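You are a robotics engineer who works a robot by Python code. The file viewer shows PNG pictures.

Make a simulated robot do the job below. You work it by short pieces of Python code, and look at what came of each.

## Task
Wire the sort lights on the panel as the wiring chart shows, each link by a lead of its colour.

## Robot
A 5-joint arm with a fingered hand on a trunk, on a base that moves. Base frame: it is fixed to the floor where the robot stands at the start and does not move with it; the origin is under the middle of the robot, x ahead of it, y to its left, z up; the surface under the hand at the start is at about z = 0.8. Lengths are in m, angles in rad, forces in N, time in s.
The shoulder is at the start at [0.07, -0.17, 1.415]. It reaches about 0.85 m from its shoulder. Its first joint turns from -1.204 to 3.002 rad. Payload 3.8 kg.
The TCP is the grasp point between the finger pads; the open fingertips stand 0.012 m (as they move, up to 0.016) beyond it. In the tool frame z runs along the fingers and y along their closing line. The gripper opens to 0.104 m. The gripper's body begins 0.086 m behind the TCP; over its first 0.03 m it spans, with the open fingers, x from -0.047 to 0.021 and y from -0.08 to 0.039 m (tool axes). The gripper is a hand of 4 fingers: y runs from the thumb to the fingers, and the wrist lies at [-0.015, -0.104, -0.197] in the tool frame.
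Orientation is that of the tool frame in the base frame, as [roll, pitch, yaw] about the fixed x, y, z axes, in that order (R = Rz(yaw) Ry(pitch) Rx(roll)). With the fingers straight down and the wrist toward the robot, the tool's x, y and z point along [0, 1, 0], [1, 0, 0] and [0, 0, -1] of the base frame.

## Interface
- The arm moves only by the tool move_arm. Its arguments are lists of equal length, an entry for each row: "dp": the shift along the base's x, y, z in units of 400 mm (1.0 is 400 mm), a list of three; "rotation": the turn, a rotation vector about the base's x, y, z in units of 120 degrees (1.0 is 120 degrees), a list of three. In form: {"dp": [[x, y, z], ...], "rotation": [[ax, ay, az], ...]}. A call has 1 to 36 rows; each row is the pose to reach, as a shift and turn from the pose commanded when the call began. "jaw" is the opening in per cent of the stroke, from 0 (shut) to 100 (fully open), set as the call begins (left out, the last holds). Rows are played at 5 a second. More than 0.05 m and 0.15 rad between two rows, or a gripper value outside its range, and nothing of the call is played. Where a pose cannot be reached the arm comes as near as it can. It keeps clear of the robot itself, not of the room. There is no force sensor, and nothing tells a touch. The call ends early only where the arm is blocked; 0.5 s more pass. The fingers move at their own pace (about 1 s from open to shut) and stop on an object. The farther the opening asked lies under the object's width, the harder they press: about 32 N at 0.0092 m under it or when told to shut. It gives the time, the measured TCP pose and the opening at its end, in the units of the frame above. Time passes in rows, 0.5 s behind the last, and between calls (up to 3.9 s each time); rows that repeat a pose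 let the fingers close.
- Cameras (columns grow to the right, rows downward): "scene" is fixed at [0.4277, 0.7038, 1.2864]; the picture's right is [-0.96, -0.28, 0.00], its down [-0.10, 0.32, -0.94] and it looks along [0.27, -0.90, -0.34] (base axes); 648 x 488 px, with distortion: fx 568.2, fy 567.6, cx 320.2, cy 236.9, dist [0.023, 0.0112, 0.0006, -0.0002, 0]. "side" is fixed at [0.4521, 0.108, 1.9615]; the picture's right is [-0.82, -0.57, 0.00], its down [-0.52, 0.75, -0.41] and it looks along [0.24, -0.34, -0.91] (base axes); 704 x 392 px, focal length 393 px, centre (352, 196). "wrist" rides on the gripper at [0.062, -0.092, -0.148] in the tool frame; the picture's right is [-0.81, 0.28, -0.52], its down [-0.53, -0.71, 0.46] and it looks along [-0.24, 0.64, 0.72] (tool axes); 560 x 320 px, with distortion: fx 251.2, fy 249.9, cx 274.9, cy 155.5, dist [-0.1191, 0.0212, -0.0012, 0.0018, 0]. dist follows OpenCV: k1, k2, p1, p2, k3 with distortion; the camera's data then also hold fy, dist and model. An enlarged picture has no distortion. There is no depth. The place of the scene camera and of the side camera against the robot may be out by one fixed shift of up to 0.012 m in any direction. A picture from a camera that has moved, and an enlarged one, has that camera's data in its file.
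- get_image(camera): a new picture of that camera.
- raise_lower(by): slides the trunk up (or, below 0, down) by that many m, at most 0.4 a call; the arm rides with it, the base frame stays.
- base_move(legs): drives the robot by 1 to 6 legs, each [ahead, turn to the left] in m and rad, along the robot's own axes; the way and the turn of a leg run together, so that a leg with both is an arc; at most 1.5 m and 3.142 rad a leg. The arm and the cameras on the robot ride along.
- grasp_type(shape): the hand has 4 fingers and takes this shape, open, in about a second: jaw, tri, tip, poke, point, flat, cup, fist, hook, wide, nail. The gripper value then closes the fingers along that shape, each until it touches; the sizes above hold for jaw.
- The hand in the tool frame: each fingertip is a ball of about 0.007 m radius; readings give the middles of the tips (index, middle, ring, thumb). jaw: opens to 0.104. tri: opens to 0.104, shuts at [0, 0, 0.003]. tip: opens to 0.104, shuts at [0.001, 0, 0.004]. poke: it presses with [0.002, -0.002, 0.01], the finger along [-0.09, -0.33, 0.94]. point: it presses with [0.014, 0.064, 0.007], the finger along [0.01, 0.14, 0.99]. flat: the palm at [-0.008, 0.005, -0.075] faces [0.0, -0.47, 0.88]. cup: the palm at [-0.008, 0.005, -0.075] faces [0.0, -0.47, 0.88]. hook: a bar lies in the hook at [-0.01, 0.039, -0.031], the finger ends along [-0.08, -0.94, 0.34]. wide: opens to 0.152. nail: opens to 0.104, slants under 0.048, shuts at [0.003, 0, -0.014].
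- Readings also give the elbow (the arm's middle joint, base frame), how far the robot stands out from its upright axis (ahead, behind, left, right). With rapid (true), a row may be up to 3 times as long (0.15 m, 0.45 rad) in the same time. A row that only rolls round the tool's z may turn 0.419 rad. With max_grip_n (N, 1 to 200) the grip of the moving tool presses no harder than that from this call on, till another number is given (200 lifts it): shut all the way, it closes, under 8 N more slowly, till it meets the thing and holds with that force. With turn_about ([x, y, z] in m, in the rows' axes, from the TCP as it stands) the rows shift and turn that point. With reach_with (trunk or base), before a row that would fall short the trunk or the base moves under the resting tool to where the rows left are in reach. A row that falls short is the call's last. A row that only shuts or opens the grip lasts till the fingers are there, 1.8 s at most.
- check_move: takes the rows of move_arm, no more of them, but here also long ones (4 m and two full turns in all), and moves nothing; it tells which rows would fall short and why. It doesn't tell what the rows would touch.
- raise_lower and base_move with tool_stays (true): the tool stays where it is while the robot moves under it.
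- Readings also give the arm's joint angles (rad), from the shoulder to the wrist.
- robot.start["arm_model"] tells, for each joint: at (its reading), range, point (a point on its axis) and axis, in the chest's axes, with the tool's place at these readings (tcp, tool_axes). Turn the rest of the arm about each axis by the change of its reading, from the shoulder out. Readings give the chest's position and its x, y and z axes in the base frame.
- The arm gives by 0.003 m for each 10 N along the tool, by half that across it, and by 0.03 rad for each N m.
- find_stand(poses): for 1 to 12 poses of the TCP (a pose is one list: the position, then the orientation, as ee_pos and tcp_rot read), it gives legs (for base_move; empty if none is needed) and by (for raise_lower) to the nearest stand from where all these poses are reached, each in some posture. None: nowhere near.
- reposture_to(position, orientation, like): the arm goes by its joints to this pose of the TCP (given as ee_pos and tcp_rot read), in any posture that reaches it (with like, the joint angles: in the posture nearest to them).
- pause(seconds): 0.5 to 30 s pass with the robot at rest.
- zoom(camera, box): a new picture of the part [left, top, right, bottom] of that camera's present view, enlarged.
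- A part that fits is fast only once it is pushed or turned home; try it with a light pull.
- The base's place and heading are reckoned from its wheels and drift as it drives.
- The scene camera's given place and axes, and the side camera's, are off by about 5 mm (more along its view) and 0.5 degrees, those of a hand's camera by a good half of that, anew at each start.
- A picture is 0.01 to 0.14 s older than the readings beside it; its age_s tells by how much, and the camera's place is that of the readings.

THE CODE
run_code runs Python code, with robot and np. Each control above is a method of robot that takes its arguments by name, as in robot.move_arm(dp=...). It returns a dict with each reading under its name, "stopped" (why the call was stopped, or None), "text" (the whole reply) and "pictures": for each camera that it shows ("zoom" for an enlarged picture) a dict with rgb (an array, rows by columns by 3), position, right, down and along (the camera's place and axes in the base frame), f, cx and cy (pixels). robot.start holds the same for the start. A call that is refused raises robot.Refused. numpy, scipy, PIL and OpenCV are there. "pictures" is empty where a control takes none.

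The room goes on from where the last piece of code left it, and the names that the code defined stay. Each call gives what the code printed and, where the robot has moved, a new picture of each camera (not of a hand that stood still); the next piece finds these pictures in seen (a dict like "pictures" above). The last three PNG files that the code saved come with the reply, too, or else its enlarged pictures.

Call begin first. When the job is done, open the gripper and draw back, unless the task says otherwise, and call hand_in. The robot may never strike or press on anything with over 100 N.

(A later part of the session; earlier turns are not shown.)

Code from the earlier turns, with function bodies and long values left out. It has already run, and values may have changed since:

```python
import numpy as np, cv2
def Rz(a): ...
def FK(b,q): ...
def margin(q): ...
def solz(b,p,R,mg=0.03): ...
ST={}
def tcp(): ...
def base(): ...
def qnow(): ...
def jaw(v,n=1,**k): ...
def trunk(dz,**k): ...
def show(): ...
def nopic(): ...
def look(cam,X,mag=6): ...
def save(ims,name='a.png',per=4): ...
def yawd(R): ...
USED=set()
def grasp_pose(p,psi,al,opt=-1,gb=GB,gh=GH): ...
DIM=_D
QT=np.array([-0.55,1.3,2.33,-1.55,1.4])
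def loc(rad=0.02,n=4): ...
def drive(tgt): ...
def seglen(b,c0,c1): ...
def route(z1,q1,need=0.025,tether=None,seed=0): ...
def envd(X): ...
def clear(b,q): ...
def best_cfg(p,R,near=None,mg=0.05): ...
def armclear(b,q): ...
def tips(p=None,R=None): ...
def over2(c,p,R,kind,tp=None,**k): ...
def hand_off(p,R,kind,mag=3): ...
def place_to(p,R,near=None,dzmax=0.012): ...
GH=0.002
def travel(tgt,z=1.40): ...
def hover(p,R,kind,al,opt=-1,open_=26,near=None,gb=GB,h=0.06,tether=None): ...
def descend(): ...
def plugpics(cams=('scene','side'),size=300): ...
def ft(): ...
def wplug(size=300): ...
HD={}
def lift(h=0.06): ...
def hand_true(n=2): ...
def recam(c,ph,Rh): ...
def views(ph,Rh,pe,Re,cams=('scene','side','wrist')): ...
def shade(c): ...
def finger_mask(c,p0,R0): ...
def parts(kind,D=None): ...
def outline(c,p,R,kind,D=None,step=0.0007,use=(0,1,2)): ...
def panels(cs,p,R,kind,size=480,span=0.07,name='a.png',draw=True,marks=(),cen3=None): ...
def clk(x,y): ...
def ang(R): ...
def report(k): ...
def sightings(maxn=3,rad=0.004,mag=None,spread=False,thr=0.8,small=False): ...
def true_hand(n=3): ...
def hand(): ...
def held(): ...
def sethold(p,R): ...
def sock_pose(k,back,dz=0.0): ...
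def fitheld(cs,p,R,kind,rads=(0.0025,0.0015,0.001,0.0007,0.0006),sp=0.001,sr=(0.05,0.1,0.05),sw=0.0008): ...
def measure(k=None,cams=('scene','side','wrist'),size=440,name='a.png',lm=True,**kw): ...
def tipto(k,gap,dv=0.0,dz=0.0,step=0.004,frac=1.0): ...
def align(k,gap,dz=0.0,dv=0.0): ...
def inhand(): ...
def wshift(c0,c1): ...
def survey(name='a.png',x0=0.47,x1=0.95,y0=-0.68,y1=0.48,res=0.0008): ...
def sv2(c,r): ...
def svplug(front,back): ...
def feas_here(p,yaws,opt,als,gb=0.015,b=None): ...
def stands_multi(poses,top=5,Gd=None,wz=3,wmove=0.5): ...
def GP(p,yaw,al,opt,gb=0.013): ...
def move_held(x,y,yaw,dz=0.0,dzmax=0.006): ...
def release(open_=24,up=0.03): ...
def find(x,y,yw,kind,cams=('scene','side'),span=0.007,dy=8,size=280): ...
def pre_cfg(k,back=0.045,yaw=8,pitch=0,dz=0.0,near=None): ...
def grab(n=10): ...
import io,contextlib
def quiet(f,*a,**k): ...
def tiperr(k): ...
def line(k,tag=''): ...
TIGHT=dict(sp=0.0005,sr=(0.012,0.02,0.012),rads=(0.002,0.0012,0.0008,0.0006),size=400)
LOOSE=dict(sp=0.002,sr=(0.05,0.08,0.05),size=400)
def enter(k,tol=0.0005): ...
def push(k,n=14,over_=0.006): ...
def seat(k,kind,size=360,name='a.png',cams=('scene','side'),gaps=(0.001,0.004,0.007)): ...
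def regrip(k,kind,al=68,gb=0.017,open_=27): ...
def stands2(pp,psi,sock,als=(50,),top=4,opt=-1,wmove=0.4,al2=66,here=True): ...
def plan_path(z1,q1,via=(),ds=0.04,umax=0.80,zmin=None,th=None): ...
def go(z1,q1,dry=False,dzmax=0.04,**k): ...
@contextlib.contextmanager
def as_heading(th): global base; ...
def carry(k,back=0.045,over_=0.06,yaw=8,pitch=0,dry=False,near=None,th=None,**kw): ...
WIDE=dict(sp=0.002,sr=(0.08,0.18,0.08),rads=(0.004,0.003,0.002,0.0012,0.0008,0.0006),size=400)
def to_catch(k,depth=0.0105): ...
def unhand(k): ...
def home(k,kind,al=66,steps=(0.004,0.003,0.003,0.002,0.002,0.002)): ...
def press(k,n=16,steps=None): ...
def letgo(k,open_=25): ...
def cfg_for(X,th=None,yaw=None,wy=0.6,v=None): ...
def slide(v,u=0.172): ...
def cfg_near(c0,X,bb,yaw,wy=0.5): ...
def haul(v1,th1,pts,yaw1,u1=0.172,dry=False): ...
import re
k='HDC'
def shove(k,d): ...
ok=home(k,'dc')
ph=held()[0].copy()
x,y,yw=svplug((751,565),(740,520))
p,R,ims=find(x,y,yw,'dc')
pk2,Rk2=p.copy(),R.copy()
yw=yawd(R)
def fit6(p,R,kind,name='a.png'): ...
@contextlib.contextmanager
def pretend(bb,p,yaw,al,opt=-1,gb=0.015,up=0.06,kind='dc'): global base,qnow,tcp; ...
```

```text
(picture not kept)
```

```python
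pk2=np.array([0.591,-0.1015,0.807]);Rk2=Rz(np.radians(-161.2))
travel((0.172,0.30,35))
save(hover(pk2,Rk2,'dc',48),'a.png',3);show();nopic()
```

```text
legs [[0.0, 0.185], [0.609, 0.0], [0.0, -0.963]]
loc (17, 17, 0.04) shift [-7.  -6.3  0.1] [-0.19  0.2  -1.02]
loc (8, 8, 0.03) shift [ 0.  -0.   0.2] [-0.19  0.22  0.01]
tcp [0.7368 0.1342 1.0771] base [0.1725 0.3039 1.3983] hd 35.3 q [-0.565  1.318  2.33  -1.545  1.417] w 0.0234
pick cfg 1.395 [ 0.0173  0.6642  0.7743 -1.6212  1.2503] [0.023 0.258 0.14  0.098]
off [ 1.2741 -0.2922 -0.9025] [0.76] (array([-0.2,  0.6,  0. ]), array([-0.13, -0.03, -0.14]))
tcp [ 0.607  -0.0954  0.8339] base [0.1724 0.3051 1.4167] hd 35.4 q [ 0.017  0.665  0.773 -1.621  1.251] w 0.0259
at 1194 s; pictures: scene, wrist, side, a.png, n.png
```

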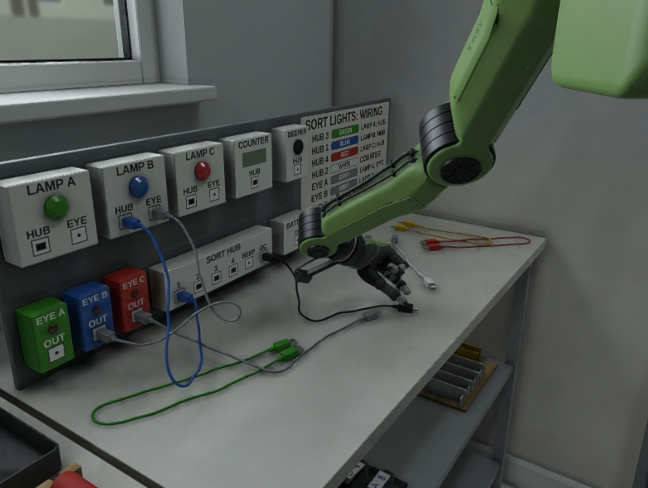

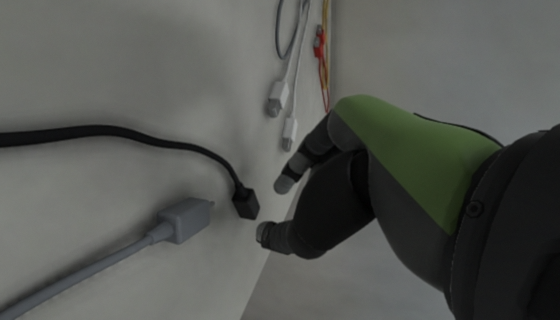

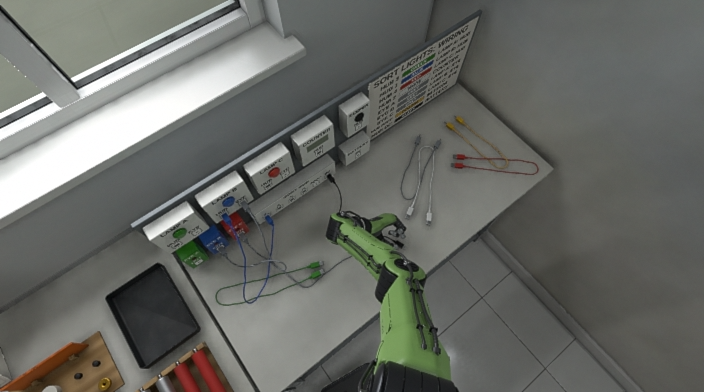

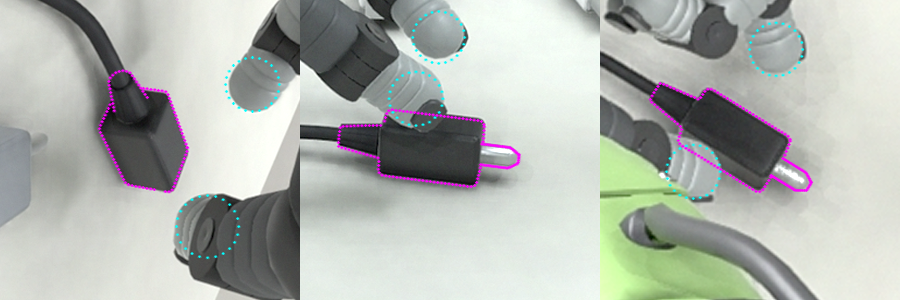

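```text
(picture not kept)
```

```python
descend();grab(10);lift(0.06);show()
p_,R_=tcp();print('cam',p_+R_@[0.062,-0.092,-0.148])
haul(-0.36,50,[(0.63,-0.09,0.90),(0.68,-0.11,0.92),(0.77,-0.16,0.92)],0,dry=True);nopic()
```

```text
down (array([ 0.2, -0.3,  0.3]), array([-0.41,  0.18, -0.04]))
w 7.5 index [ 1.  10.   3.9] thumb [ -0.2 -14.1   3. ]
tcp [ 0.6054 -0.0964  0.8728] base [0.1725 0.3043 1.453 ] hd 35.4 q [ 0.005  0.667  0.796 -1.639  1.255] w 0.0073
cam [0.7194 0.0397 0.9244]
clear 0.036 miss 0.001
[[   0.61   -0.1     0.88 -158.42   -1.82    1.29    1.46   -0.04    0.67    0.78   -1.62    1.26]
 [   0.62   -0.09    0.89 -146.06   -7.83    5.26    1.47   -0.24    0.68    0.79   -1.55    1.3 ]
 [   0.63   -0.09    0.9  -127.41  -10.63    6.88    1.47   -0.6     0.69    1.04   -1.48    1.43]
 [   0.64   -0.09    0.9  -112.56   -7.23    5.08    1.47   -0.91    0.66    1.14   -1.26    1.62]
 [   0.65   -0.1     0.91 -110.92  -11.75    8.06    1.47   -0.92    0.55    0.92   -1.17    1.68]
 [   0.67   -0.11    0.91 -107.84  -14.95    9.77    1.47   -0.92    0.49    0.87   -1.2     1.7 ]
 [   0.68   -0.11    0.92 -100.    -12.37    7.95    1.47   -0.92    0.59    1.32   -1.55    1.64]
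 [   0.7    -0.12    0.92  -84.42   -0.73    0.25    1.47   -0.9     0.73    1.63   -1.56    1.56]
 [   0.71   -0.13    0.92  -70.37    4.74   -2.58    1.44   -0.73    0.83    1.77   -1.6     1.34]
 [   0.72   -0.13    0.92  -50.67    7.36   -2.73    1.38   -0.52    0.94    1.87   -1.58    1.02]
 [   0.74   -0.14    0.92  -33.7     7.43   -2.83    1.32   -0.46    1.03    2.08   -1.46    0.69]
 [   0.75   -0.15    0.92  -13.77    3.53    1.77    1.25   -0.38    1.08    2.21   -1.19    0.36]
 [   0.76   -0.16    0.92   -1.15   -4.92   12.21    1.2    -0.23    0.91    2.21   -0.82   -0.02]]
[ 0.77 -0.16  0.92 -8.   -5.32 15.08  1.21 -0.06  0.55  2.16 -0.87 -0.37]
at 1201 s; pictures: scene, wrist, side, n.png
```

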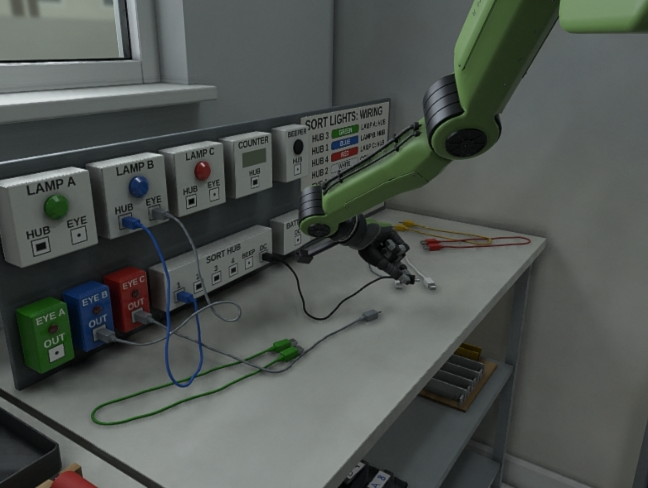

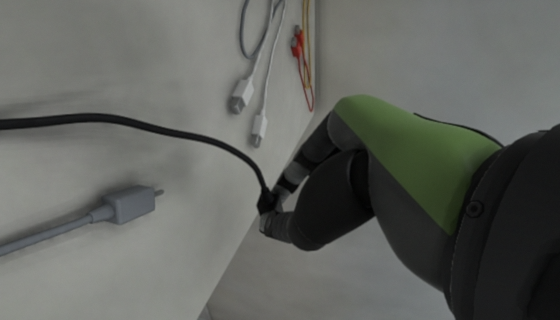

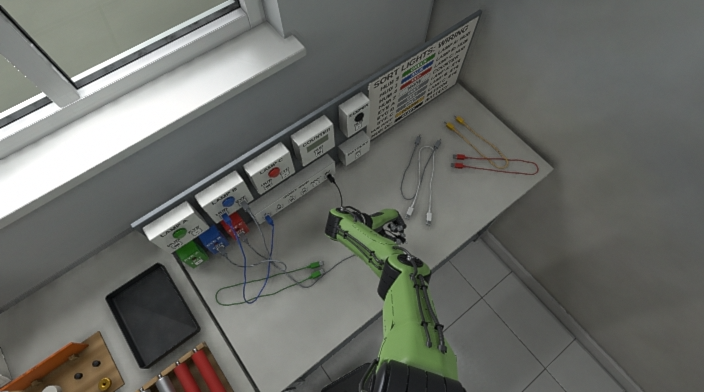

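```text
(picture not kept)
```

```python
ok=haul(-0.335,50,[(0.63,-0.09,0.91),(0.68,-0.11,0.925),(0.77,-0.16,0.925)],0);print(ok);show();print(ft())
if loc(0.02): loc(0.005,3)
HD['off']=np.zeros(3);show();k='BAT';carry(k,back=0.045,over_=0.03,yaw=6,pitch=4,dry=True);nopic()
```

```text
clear 0.020 miss 0.001
[[   0.61   -0.1     0.88 -158.46   -1.88    1.31    1.46   -0.04    0.67    0.78   -1.62    1.26]
 [   0.62   -0.09    0.89 -146.29   -8.34    5.55    1.47   -0.24    0.69    0.8    -1.56    1.3 ]
 [   0.63   -0.09    0.9  -126.58  -10.87    6.95    1.47   -0.63    0.69    1.08   -1.5     1.44]
 [   0.64   -0.09    0.91 -113.61   -8.93    6.31    1.47   -0.91    0.66    1.17   -1.32    1.62]
 [   0.65   -0.1     0.92 -111.79  -13.4     9.22    1.47   -0.92    0.55    0.94   -1.22    1.67]
 [   0.67   -0.1     0.92 -108.51  -16.32   10.77    1.47   -0.92    0.49    0.89   -1.25    1.7 ]
 [   0.68   -0.11    0.92 -100.03  -13.05    8.38    1.47   -0.92    0.6     1.34   -1.59    1.64]
 [   0.7    -0.12    0.92  -83.6    -0.79    0.26    1.47   -0.9     0.74    1.65   -1.58    1.55]
 [   0.71   -0.13    0.93  -68.41    4.93   -2.61    1.44   -0.73    0.85    1.79   -1.61    1.32]
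 [   0.72   -0.13    0.93  -50.49    7.15   -3.42    1.38   -0.55    0.96    1.93   -1.59    1.  ]
 [   0.74   -0.14    0.93  -32.87    6.92   -2.87    1.31   -0.5     1.08    2.14   -1.45    0.7 ]
 [   0.75   -0.15    0.93  -13.28    2.88    1.67    1.25   -0.43    1.15    2.25   -1.16    0.4 ]
 [   0.77   -0.16    0.93    3.27   -6.42   11.78    1.19   -0.32    1.12    2.24   -0.7     0.13]]
[ 0.77 -0.16  0.93  0.84 -8.7  17.64  1.17 -0.23  0.96  2.23 -0.66 -0.01]
Traceback (most recent call last):
  File "code131", line 1, in <module>
    ok=haul(-0.335,50,[(0.63,-0.09,0.91),(0.68,-0.11,0.925),(0.77,-0.16,0.925)],0);print(ok);show();print(ft())
AssertionError
at 1201 s; pictures: none, as the robot has not moved
```

```python
for pts,yw in(([(0.63,-0.09,0.91),(0.68,-0.11,0.935),(0.77,-0.16,0.945)],-8),([(0.63,-0.09,0.91),(0.68,-0.11,0.935),(0.76,-0.15,0.95)],-20)):
    haul(-0.335,50,pts,yw,dry=True)
```

```text
clear 0.041 miss 0.001
[[   0.61   -0.1     0.88 -158.48   -1.88    1.32    1.46   -0.04    0.67    0.78   -1.62    1.26]
 [   0.62   -0.09    0.89 -146.49   -8.37    5.64    1.47   -0.24    0.69    0.79   -1.57    1.3 ]
 [   0.63   -0.09    0.9  -127.12  -11.14    7.25    1.47   -0.62    0.69    1.07   -1.5     1.44]
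 [   0.64   -0.09    0.91 -113.76   -9.18    6.63    1.47   -0.91    0.66    1.17   -1.33    1.62]
 [   0.65   -0.1     0.92 -112.29  -14.22   10.04    1.47   -0.92    0.55    0.95   -1.25    1.67]
 [   0.67   -0.1     0.93 -109.36  -17.68   12.14    1.47   -0.92    0.49    0.9    -1.29    1.7 ]
 [   0.68   -0.11    0.93 -100.96  -14.63    9.91    1.47   -0.92    0.6     1.36   -1.65    1.64]
 [   0.69   -0.12    0.94  -84.38   -2.38    1.76    1.47   -0.9     0.75    1.68   -1.64    1.56]
 [   0.71   -0.13    0.94  -68.98    4.56   -1.74    1.45   -0.73    0.86    1.81   -1.64    1.34]
 [   0.72   -0.13    0.94  -52.82    7.05   -2.81    1.39   -0.53    0.95    1.92   -1.63    1.01]
 [   0.74   -0.14    0.94  -36.1     7.32   -2.5     1.33   -0.46    1.04    2.13   -1.51    0.69]
 [   0.75   -0.15    0.94  -16.33    3.3     2.21    1.27   -0.38    1.09    2.25   -1.22    0.36]
 [   0.77   -0.16    0.94   -3.49   -5.17   12.69    1.22   -0.23    0.92    2.24   -0.83   -0.02]]
[ 0.77 -0.16  0.95 -5.67 -6.47 16.03  1.22 -0.16  0.76  2.22 -0.81 -0.17]
clear 0.064 miss 0.001
[[   0.61   -0.1     0.88 -158.5    -1.88    1.33    1.46   -0.04    0.67    0.78   -1.62    1.26]
 [   0.62   -0.09    0.89 -146.71   -8.28    5.67    1.47   -0.24    0.68    0.79   -1.56    1.31]
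 [   0.62   -0.09    0.9  -128.06  -11.27    7.5     1.47   -0.61    0.69    1.05   -1.5     1.44]
 [   0.63   -0.09    0.91 -114.04   -8.94    6.63    1.47   -0.91    0.66    1.18   -1.33    1.62]
 [   0.65   -0.1     0.92 -112.62  -13.93   10.12    1.47   -0.92    0.55    0.96   -1.26    1.68]
 [   0.66   -0.1     0.93 -109.71  -17.32   12.24    1.47   -0.92    0.49    0.91   -1.3     1.7 ]
 [   0.67   -0.11    0.93 -101.29  -13.91    9.82    1.47   -0.92    0.6     1.37   -1.65    1.65]
 [   0.69   -0.11    0.94  -84.79   -1.54    1.79    1.47   -0.9     0.74    1.7    -1.66    1.57]
 [   0.7    -0.12    0.94  -71.91    4.76   -1.24    1.45   -0.69    0.83    1.8    -1.69    1.34]
 [   0.72   -0.13    0.94  -59.51    7.9    -3.13    1.4    -0.42    0.88    1.88   -1.72    0.99]
 [   0.73   -0.13    0.94  -42.92    9.55   -3.35    1.33   -0.33    0.93    2.1    -1.62    0.63]
 [   0.74   -0.14    0.95  -21.03    5.26    2.01    1.27   -0.25    0.92    2.25   -1.35    0.23]
 [   0.76   -0.15    0.95  -13.85    0.64    7.65    1.25   -0.05    0.6     2.22   -1.17   -0.28]]
[  0.76  -0.15   0.95 -14.42   0.61   7.15   1.25   0.02   0.48   2.19  -1.18  -0.42]
at 1201 s; pictures: none, as the robot has not moved
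```

```python
ok=haul(-0.335,50,[(0.63,-0.09,0.91),(0.68,-0.11,0.935),(0.76,-0.15,0.95)],-20);print(ok);show();print(ft())
if loc(0.02): loc(0.005,3)
HD['off']=np.zeros(3);show();k='BAT';carry(k,back=0.045,over_=0.03,yaw=6,pitch=4,dry=True);nopic()
```

```text
True
tcp [ 0.7616 -0.1498  0.9516] base [ 0.1743 -0.3347  1.249 ] hd 50.0 q [ 0.021  0.482  2.196 -1.19  -0.421] w 0.0065
w 6.5 index [ 1.2 10.   5.3] thumb [  1.4 -13.9   3.3]
loc (17, 19, 0.06) shift [ 5.6 -2.  -0.5] [ 0.01 -0.25  0.14]
loc (16, 16, 0.05) shift [ 0.1  0.  -0.6] [ 0.03 -0.26  0.01]
tcp [ 0.7673 -0.1518  0.9516] base [ 0.1805 -0.3382  1.249 ] hd 50.1 q [ 0.021  0.482  2.196 -1.19  -0.421] w 0.0065
pre 1.051 [-0.5092  2.0032  2.0706 -0.5068  0.8761]
clear 0.024
[[ 0.78  0.79  0.8   0.81  0.82  0.83  0.83  0.84]
 [-0.16 -0.16 -0.16 -0.16 -0.17 -0.17 -0.17 -0.17]
 [ 0.94  0.94  0.93  0.92  0.91  0.91  0.9   0.89]]
lean [49, 51, 53, 55, 55, 56, 55, 52]
at 1334 s; pictures: scene, wrist, side, n.png
```

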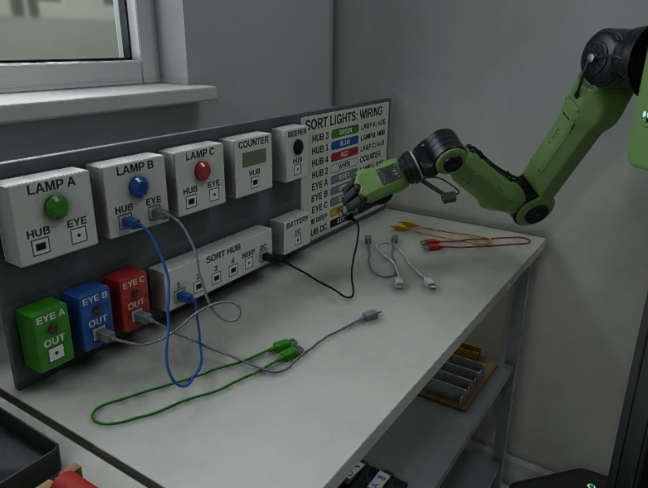

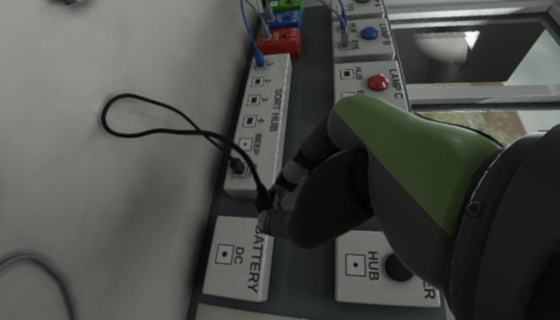

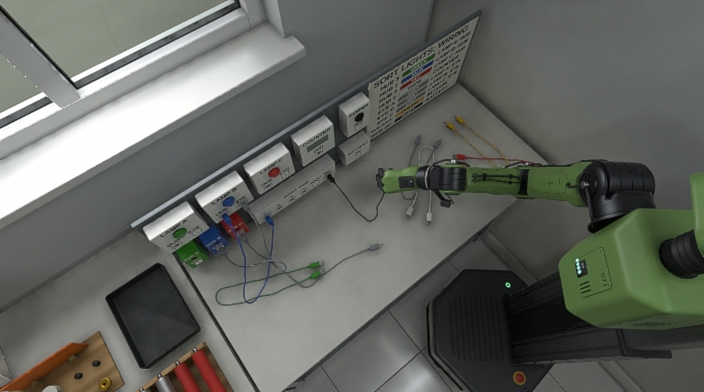

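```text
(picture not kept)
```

```python
carry(k,back=0.045,over_=0.07,yaw=6,pitch=4,dry=True)
carry(k,back=0.045,over_=0.07,yaw=6,pitch=4);show();print(armclear(base(),qnow()),ft());r=measure(k,**WIDE);nopic()
```

```text
pre 1.051 [-0.5092  2.0032  2.0706 -0.5068  0.8761]
clear 0.024
[[ 0.78  0.79  0.8   0.81  0.82  0.83  0.83  0.84]
 [-0.16 -0.16 -0.16 -0.16 -0.17 -0.17 -0.17 -0.17]
 [ 0.95  0.95  0.94  0.94  0.94  0.94  0.93  0.93]]
lean [49, 51, 53, 55, 55, 56, 55, 52]
pre 1.051 [-0.5092  2.0032  2.0706 -0.5068  0.8761]
tcp [ 0.8446 -0.175   0.8635] base [ 0.1813 -0.3376  1.0528] hd 50.1 q [-0.503  1.997  2.072 -0.506  0.871] w 0.0067
[0.059 0.101 0.113 0.138] w 6.7 index [2.5 8.6 5. ] thumb [  0.9 -14.4   2.6]
landmarks (3, 5, 0.03) off [6.2 4.2 2.4] [0.07 1.76 1.75]
moved in hand [-0.1  0.6 -1.2] [ 1.3 -3.9  3.1] ['31/67(pin 3)', '5/9(pin 5)', '75/90(pin 0)'] wrist off [ 0.  -0.2 -0.3]
tip-socket (u,v,z) mm [-29.3   6.8   4.3] face [-39.1   4.9   3.2] yaw 10.9 nose-up 6.5 roll 1.3
at 1354 s; pictures: scene, wrist, side, a.png, n.png
```

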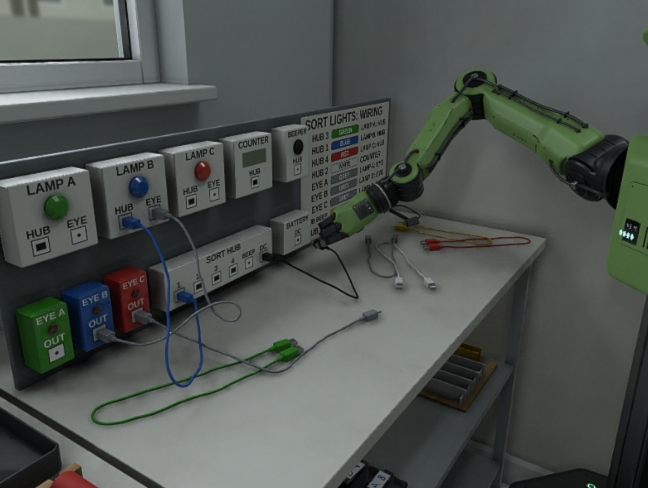

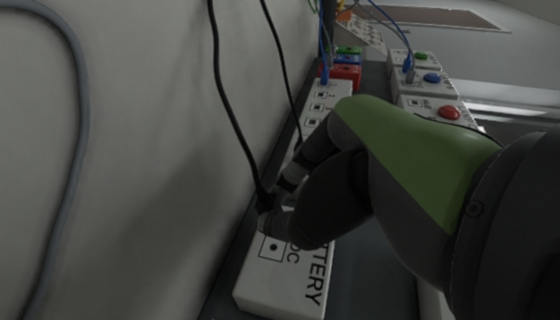

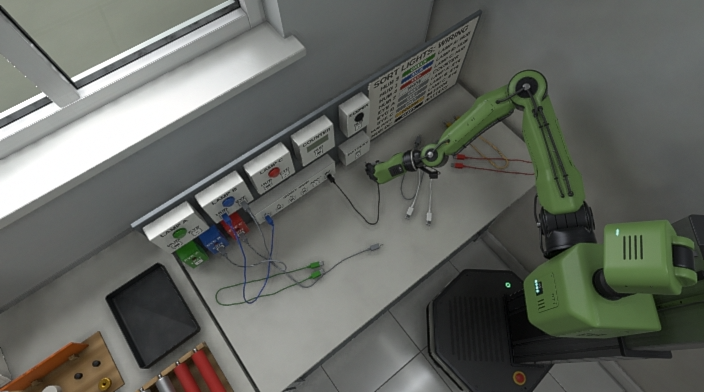

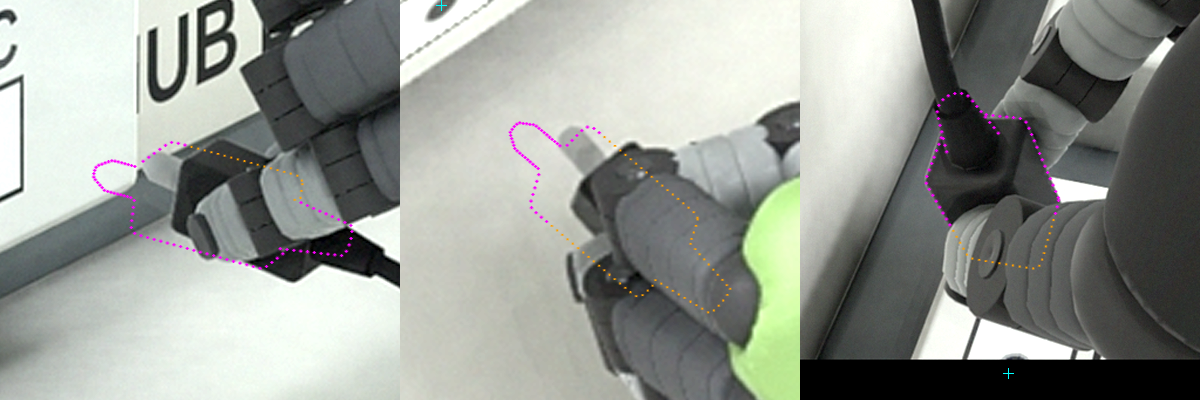

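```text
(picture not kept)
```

```python
HD.update(off=np.zeros(3),w=np.zeros(3))
r=measure(k,lm=False,**WIDE);r=measure(k,lm=False,**WIDE)
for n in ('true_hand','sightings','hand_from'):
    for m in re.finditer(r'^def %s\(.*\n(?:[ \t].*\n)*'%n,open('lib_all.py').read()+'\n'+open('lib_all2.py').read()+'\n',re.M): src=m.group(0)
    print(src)
nopic()
```

```text
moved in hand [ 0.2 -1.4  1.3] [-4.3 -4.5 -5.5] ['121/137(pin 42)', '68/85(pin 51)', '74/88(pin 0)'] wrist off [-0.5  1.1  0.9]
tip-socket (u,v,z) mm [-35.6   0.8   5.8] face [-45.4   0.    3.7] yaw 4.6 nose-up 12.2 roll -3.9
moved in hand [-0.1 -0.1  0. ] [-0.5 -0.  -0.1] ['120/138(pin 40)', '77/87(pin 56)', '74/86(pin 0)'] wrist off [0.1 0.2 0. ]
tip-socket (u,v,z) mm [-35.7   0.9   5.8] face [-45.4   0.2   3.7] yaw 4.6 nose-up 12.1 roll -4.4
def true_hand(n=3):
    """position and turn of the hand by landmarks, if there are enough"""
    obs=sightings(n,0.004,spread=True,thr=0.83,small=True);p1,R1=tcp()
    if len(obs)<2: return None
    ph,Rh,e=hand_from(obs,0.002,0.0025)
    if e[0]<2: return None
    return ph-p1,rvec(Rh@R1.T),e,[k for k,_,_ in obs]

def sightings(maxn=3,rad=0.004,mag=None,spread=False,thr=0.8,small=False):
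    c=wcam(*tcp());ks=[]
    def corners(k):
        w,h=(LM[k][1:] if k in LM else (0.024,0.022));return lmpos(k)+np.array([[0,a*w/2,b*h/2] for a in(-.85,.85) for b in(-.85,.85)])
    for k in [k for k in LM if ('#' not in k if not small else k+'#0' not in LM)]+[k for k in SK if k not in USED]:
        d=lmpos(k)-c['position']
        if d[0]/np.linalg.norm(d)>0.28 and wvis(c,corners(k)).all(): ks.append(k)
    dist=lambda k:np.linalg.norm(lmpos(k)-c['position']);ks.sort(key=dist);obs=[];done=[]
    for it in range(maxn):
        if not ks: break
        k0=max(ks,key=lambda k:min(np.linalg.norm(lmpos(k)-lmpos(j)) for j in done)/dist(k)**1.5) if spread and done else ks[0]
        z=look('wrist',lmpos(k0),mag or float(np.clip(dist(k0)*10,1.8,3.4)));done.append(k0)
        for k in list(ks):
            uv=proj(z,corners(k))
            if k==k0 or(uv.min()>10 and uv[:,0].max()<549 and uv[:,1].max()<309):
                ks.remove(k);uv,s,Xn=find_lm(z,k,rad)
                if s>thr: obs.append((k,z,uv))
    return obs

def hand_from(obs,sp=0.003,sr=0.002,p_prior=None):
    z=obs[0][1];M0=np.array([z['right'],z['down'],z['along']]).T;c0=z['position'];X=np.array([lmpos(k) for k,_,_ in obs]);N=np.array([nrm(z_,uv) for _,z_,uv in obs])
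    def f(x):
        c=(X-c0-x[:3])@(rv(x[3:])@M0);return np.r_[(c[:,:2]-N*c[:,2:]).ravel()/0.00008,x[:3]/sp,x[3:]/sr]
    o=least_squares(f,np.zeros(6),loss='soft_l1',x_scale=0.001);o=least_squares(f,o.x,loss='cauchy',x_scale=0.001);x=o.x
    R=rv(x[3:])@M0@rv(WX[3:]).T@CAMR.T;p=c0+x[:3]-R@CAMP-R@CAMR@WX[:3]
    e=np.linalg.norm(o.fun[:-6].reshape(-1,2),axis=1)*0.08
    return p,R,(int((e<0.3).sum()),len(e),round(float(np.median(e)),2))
at 1354 s; pictures: a.png, n.png
```

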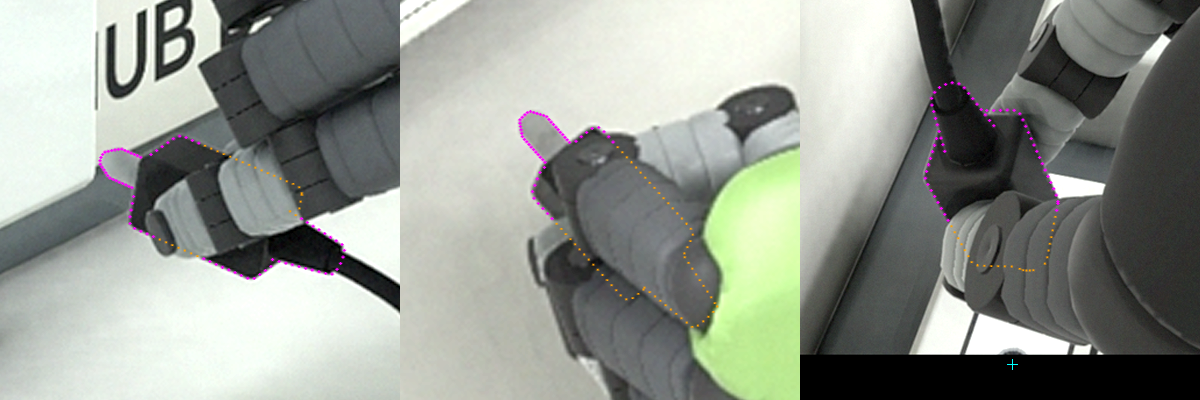

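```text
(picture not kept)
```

```python
_true_hand=true_hand
def true_hand(n=3):
    t=_true_hand(n)
    if t is None: return None
    if t[2][0]<5 or t[2][0]<0.7*t[2][1]:
        if np.linalg.norm(t[0]-HD.get('off',np.zeros(3)))>0.0015 or t[2][0]<3: return None
    return t
align(k,0.008);measure(k,**TIGHT);print(armclear(base(),qnow()));nopic()
```

```text
moved in hand [-0.2 -0.2 -0.5] [ 0.6  0.2 -2.2] ['83/131(pin 16)', '3/9(pin 0)', '72/91(pin 0)'] wrist off [ 0.5  0.4 -0.8]
tip-socket (u,v,z) mm [-8.  -1.1 -1.5] face [-18.   -0.8  -1.7] yaw -2.1 nose-up 1.2 roll 2.0
[0.022 0.11  0.122 0.115]
at 1356 s; pictures: scene, wrist, side, a.png, n.png
```

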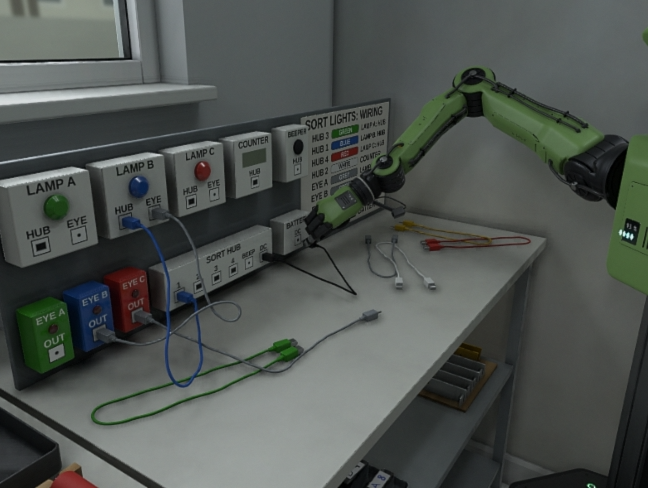

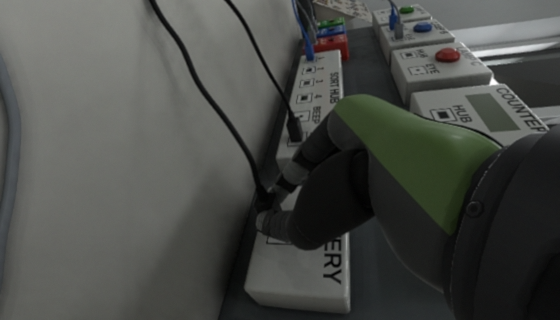

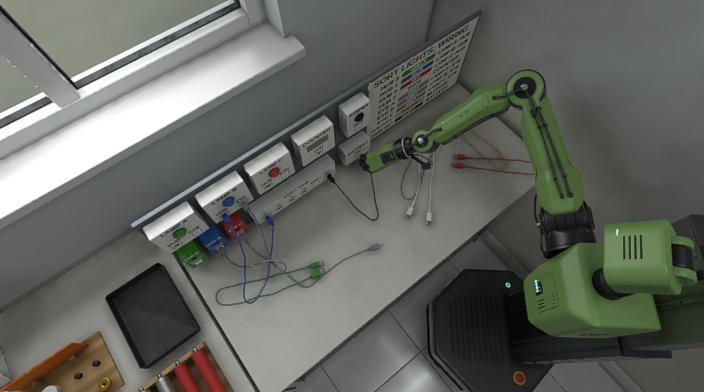

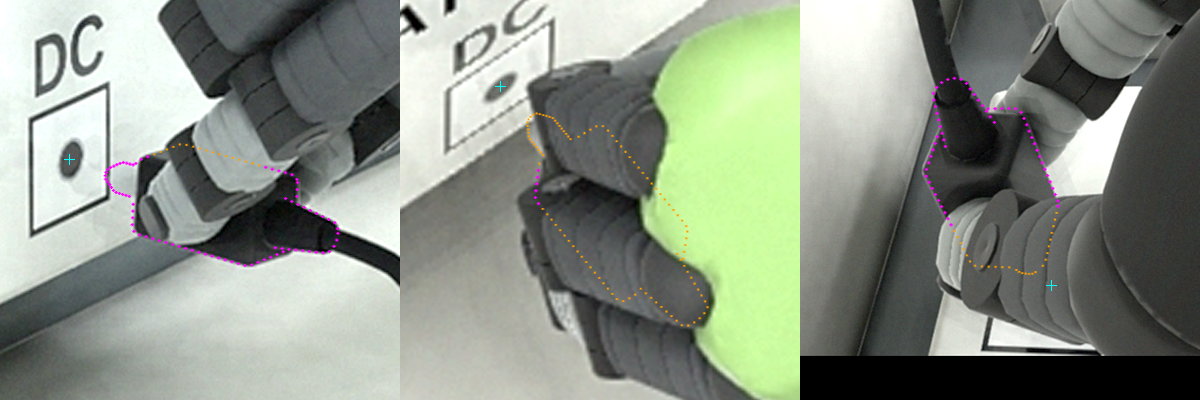

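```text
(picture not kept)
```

```python
print(_true_hand(4),HD['off'])
tipto(k,0.005);measure(k,**TIGHT);print(_true_hand(4),HD['off']);nopic()
```

```text
None [0.0001 0.0017 0.0001]
moved in hand [-0.1 -0.4 -0.1] [ 0.9  0.4 -0.8] ['105/136(pin 28)', '2/5(pin 0)', '76/90(pin 0)'] wrist off [-0.1 -0.4 -0.3]
tip-socket (u,v,z) mm [-5.4  0.1  0.5] face [-15.4   0.3   0.4] yaw -1.0 nose-up 0.8 roll 2.5
(array([ 0.0015,  0.0022, -0.0006]), array([-0.001 , -0.0028, -0.001 ]), (2, 2, 0.0), ['t_BA#3', 't_CN#2']) [-0.      0.0013 -0.0002]
at 1356 s; pictures: scene, wrist, side, a.png, n.png
```

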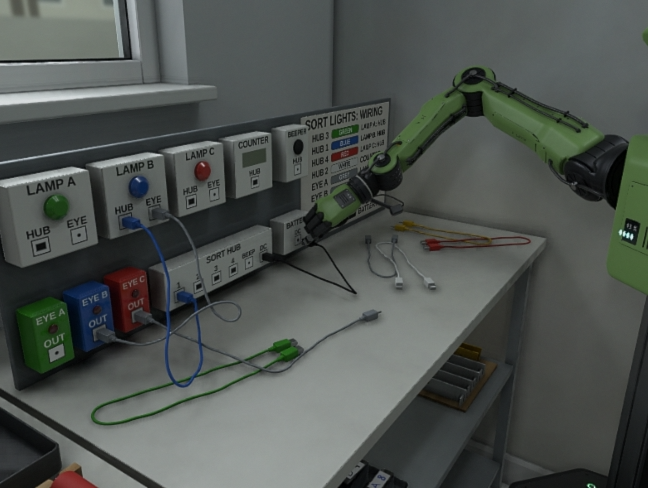

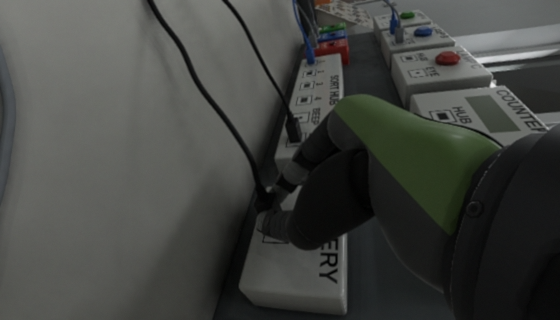

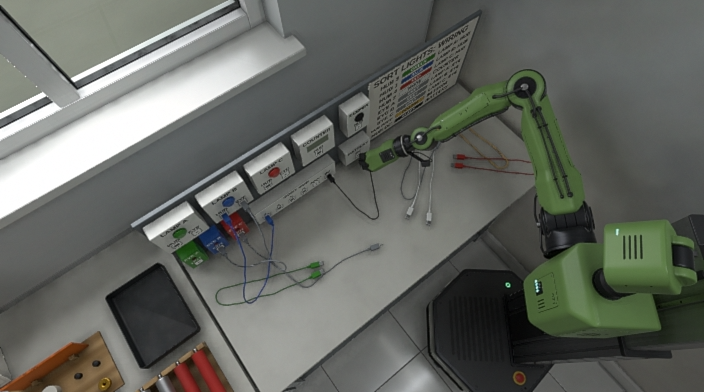

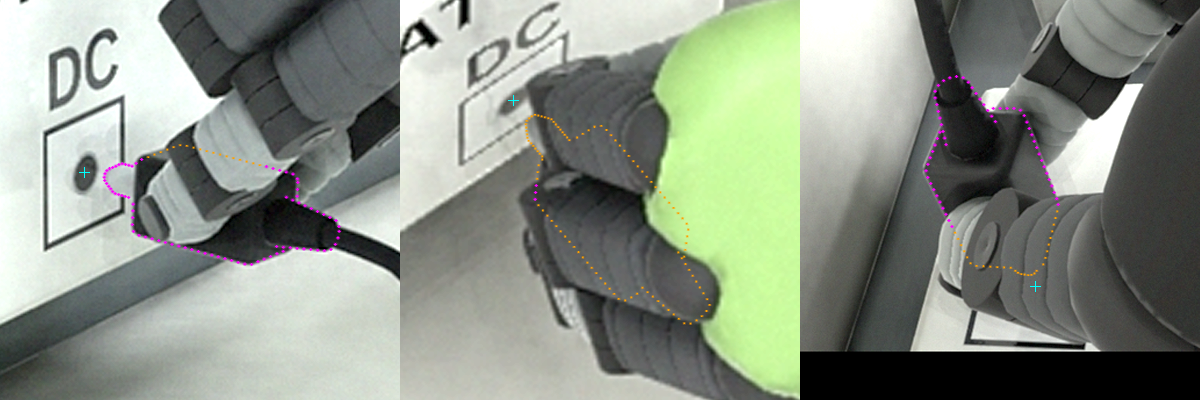

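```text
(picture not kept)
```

```python
for gap in(0.003,0.0015):
    tipto(k,gap);quiet(measure,k,**TIGHT);line(k,'near')
tipto(k,-0.004,step=0.002);HD['cmd']=0.004;quiet(measure,k,**LOOSE);line(k,'entered');print(ft());nopic()
```

```text
near tip [-3.1  0.  -0.4] face -13.1 yaw 0.6 nose-up 1.2 roll 1.3 | [-0.5 -0.3  0.4] [ 0.1 -0.1  0.6] ['85/123(pin 20)', '1/4(pin 0)', '72/88(pin 0)']  LM
near tip [-0.9  0.8  0.4] face -10.9 yaw 0.9 nose-up 1.3 roll 1.9 | [0.3 0.1 0.4] [ 0.1 -0.3  0.6] ['84/108(pin 11)', '1/4(pin 0)', '74/89(pin 0)']  
entered tip [ 2.2  0.5 -0. ] face -7.8 yaw 0.3 nose-up 0.2 roll 1.7 | [-0.7 -0.  -0.2] [0.6 0.9 0.3] ['77/92(pin 0)', '0/0(pin 0)', '71/90(pin 0)']  LM
w 6.7 index [2.5 8.6 5. ] thumb [  1.7 -14.    3.1]
at 1359 s; pictures: scene, wrist, side, a.png, n.png
```

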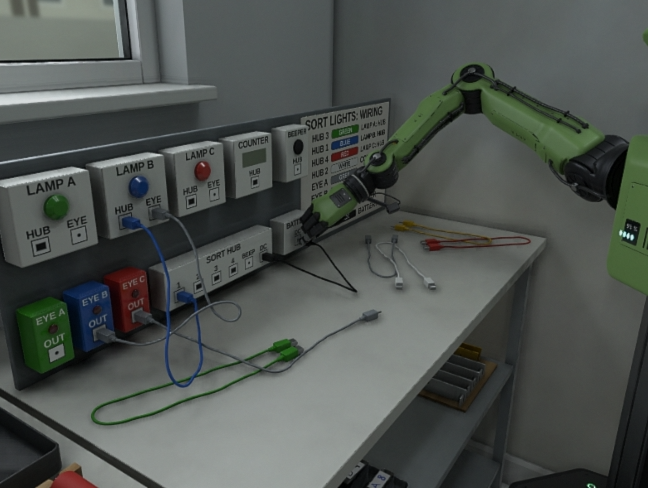

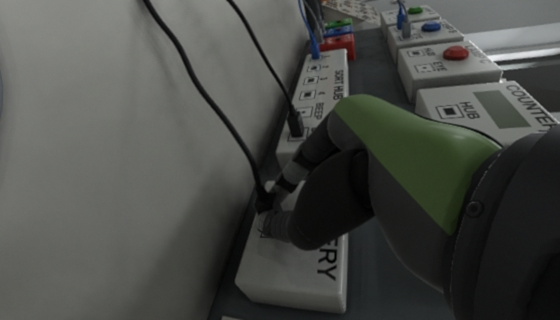

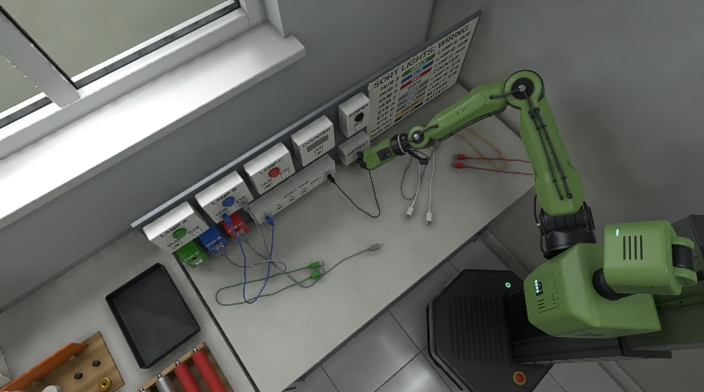

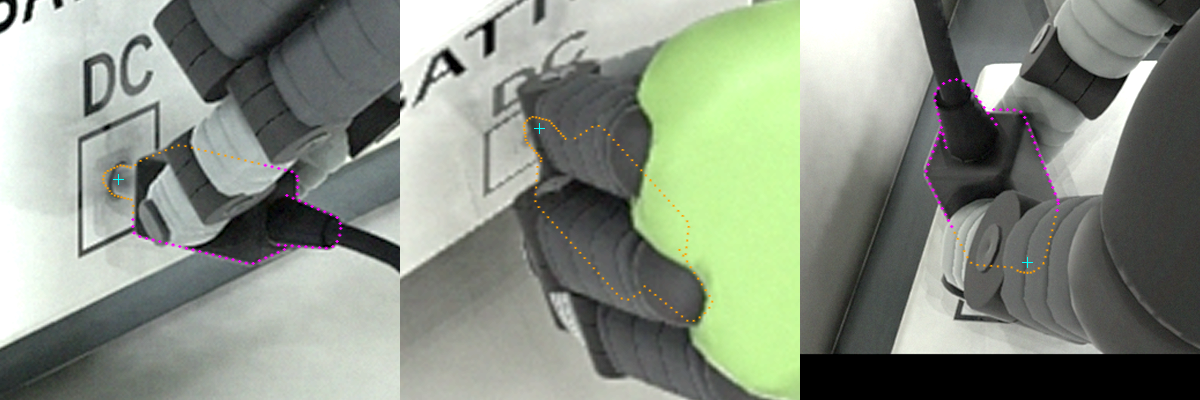

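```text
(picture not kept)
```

```python
def through(k,maxlag=0.0105):
    pl=DIM[HD['kind']]['pl'];n=10
    for i in range(12):
        lag=HD['cmd']-tiperr(k)[0]
        n2=10 if lag<0.0035 else 14 if lag<0.0065 else 16
        if n2>n: n=n2;jaw(0,3,max_grip_n=n)
        shove(k,0.002 if lag<0.004 else 0.0015);T=np.array(ST['fingertips']);e=tiperr(k)
        if e[0]>pl-0.002: return True
        if max(abs(T[0,0]),abs(T[3,0]))>0.006: print('fingers give');return False
        if HD['cmd']-e[0]>maxlag: print('lag');return False
    return False
ok=through(k);print(ok,armclear(base(),qnow()));nopic()
```

```text
cmd 6.0 tip [ 2.8  0.3 -0.1] face -7.2 yaw 0.3 nose-up 1.1 roll 2.7 | [0.4 0.4 0.1] [ 1.3 -1.3  0. ] ['75/96(pin 0)', '0/0(pin 0)', '73/92(pin 0)']  
    w 6.6 index [2.5 8.6 5. ] thumb [  1.7 -14.    3.1]
cmd 8.0 tip [ 4.1  0.1 -0.3] face -5.9 yaw 0.8 nose-up -0.6 roll 2.4 | [-0.7  0.1 -0.4] [-0.4  1.7  0.5] ['77/96(pin 0)', '0/0(pin 0)', '72/87(pin 0)']  
    w 6.6 index [2.5 8.6 5. ] thumb [  1.7 -14.    3.1]
cmd 10.0 tip [ 5.   0.  -0.2] face -4.9 yaw -2.1 nose-up -1.5 roll 1.6 | [ 0.2 -1.1 -0.1] [-0.3  0.5 -2.8] ['62/82(pin 0)', '0/0(pin 0)', '76/89(pin 0)']  
    w 6.6 index [2.5 8.6 5. ] thumb [  1.5 -14.4   2.5]
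cmd 11.5 tip [ 5.1  0.2 -0.2] face -4.9 yaw -2.1 nose-up -1.6 roll 1.9 | [-0.3 -0.1  0.1] [0.3 0.  0. ] ['70/86(pin 0)', '0/0(pin 0)', '80/92(pin 0)']  LM
    w 6.6 index [2.5 8.6 5. ] thumb [  1.5 -14.4   2.5]
cmd 13.0 tip [ 5.3  0.1 -0.1] face -4.7 yaw -0.1 nose-up 0.1 roll 2.7 | [-0.1  0.5  0.6] [ 0.8 -1.8  1.9] ['71/88(pin 0)', '0/0(pin 0)', '76/92(pin 0)']  LM
    w 6.5 index [2.5 8.6 5. ] thumb [  1.5 -14.4   2.5]
cmd 14.5 tip [ 5.9  0.2 -0.2] face -4.1 yaw -2.2 nose-up -3.2 roll 4.0 | [-0.9  0.7 -0.5] [ 1.9  3.  -2.1] ['79/89(pin 0)', '0/0(pin 0)', '75/92(pin 0)']  LM
    w 6.5 index [0.8 9.6 4.8] thumb [  3.3 -13.1   2.9]
cmd 16.0 tip [ 8.5  0.2 -0.2] face -1.5 yaw -0.8 nose-up -1.4 roll 4.6 | [0.7 0.9 0.5] [ 0.5 -1.7  1.4] ['70/84(pin 0)', '0/0(pin 0)', '73/92(pin 0)']  LM
    w 5.4 index [0.8 9.6 4.8] thumb [  2.3 -11.5   3.1]
True [0.005 0.131 0.138 0.092]
at 1365 s; pictures: scene, wrist, side, a.png, n.png
```

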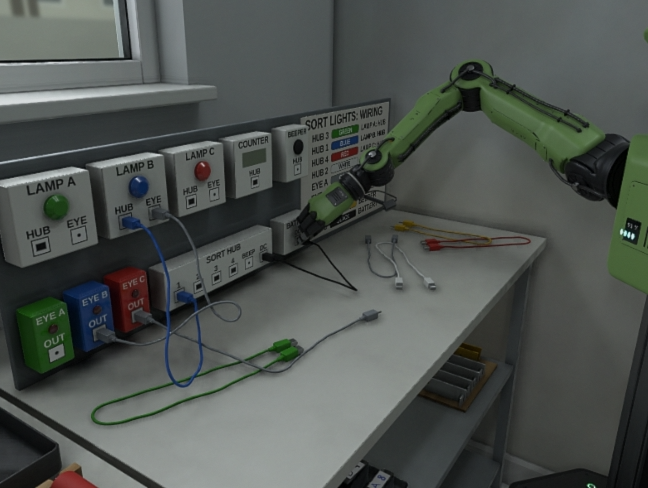

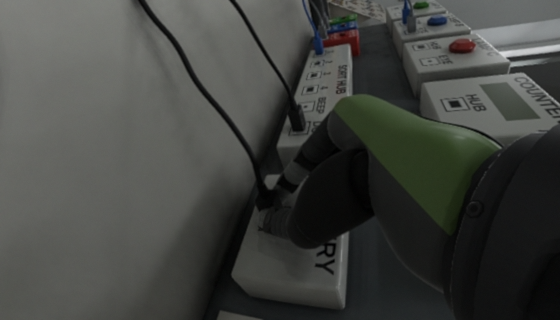

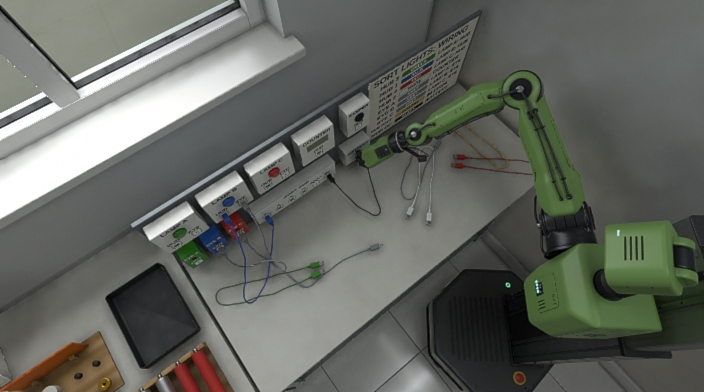

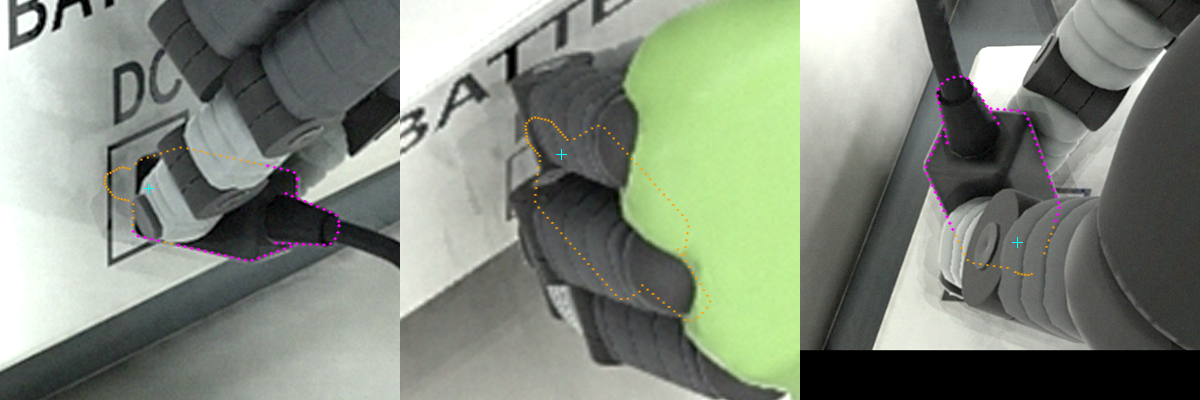

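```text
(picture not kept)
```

```python
letgo(k);r=seat(k,'dc',cams=('scene',));t=true_hand();print(t and t[:3]);HD['off']=t[0] if t is not None else HD['off']
ok=home(k,'dc');print(ok);letgo(k);r=seat(k,'dc',cams=('scene',));show();nopic()
```

```text
BAT face [-1.2 -0.2  0.1] yaw 2.6 nose-up -0.8 roll -5.3 ['117/122(pin 0)']
(array([0.0026, 0.004 , 0.0007]), array([-0.0029, -0.0093,  0.0077]), (6, 6, 0.03))
regrip cfg 0.973 [-0.437   2.0884  2.0712 -0.7021  0.849 ] [0.031 0.112 0.124 0.095] drift 0.9
landmarks (31, 31, 0.04) [0.5 2.1 0.2]
down (array([ 1.4, -0. , -0.8]), array([-0.3 ,  0.17,  0.08]))
w 7.5 index [1.5 9.1 3.6] thumb [ -0.3 -13.8   1.8]
held tip [ 7.2  0.4 -0.2] face -2.8 yaw 1.0 nose-up -2.5 roll 2.6 | [-0.7  0.1 -2. ] [2.6 2.7 0.9] ['29/39(pin 0)', '39/59(pin 0)']  LM
face/lag -2.4/4.6 -1.7/6.9 -1.0/9.2 -1.3/11.5 -1.1/13.3
end tip [ 8.9 -0.1 -0.1] face -1.1 yaw -1.4 nose-up -0.7 roll -6.9 | [-0.9 -0.5  0. ] [-0.5  0.2 -0.4] ['31/32(pin 0)', '67/80(pin 0)']  
w 6.9 index [2.3 8.8 3.9] thumb [  0.8 -13.9   2. ]
True
BAT face [-0.5  0.  -0.1] yaw -0.3 nose-up 0.1 roll -8.9 ['116/120(pin 0)']
tcp [ 0.8562 -0.2019  0.9078] base [ 0.1797 -0.3384  1.0044] hd 50.1 q [-0.272  1.817  2.248 -0.925  0.536] w 0.0269
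at 1397 s; pictures: scene, wrist, side, a.png, n.png
```

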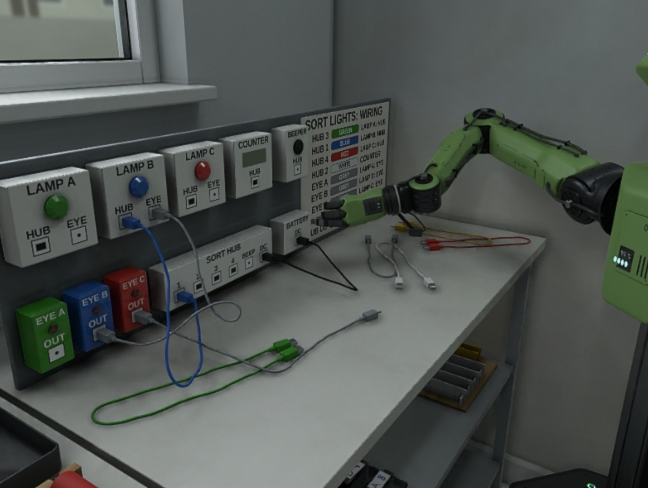

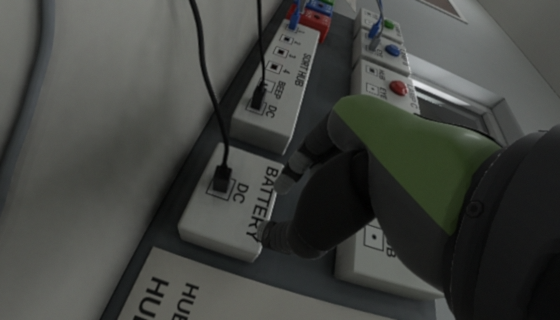

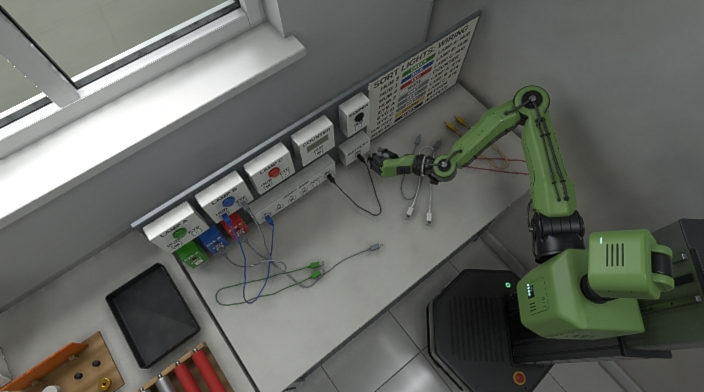

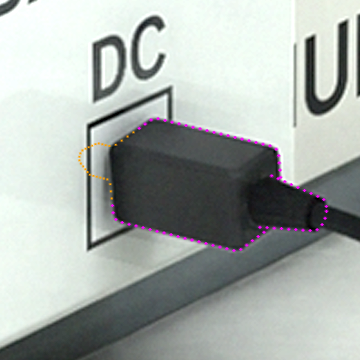

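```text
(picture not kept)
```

```python
USED.add('BAT');USED.add('HDC')
b=base();travel((b[0],b[1],88));survey('sv.png',0.47,0.95,-0.69,-0.05,0.0006);nopic()
```

```text
legs [[0.0, 0.661]]
loc (15, 15, 0.05) shift [-4.4  8.2 -0.2] [-0.23 -0.02  0.61]
loc (17, 17, 0.04) shift [ 0.1  0.2 -0.2] [-0.24  0.01 -0.02]
tcp [0.6563 0.0088 1.0776] base [ 0.1801 -0.3354  1.4016] hd 87.9 q [-0.559  1.306  2.33  -1.543  1.408] w 0.0269
at 1429 s; pictures: scene, wrist, side, sv.png, n.png
```

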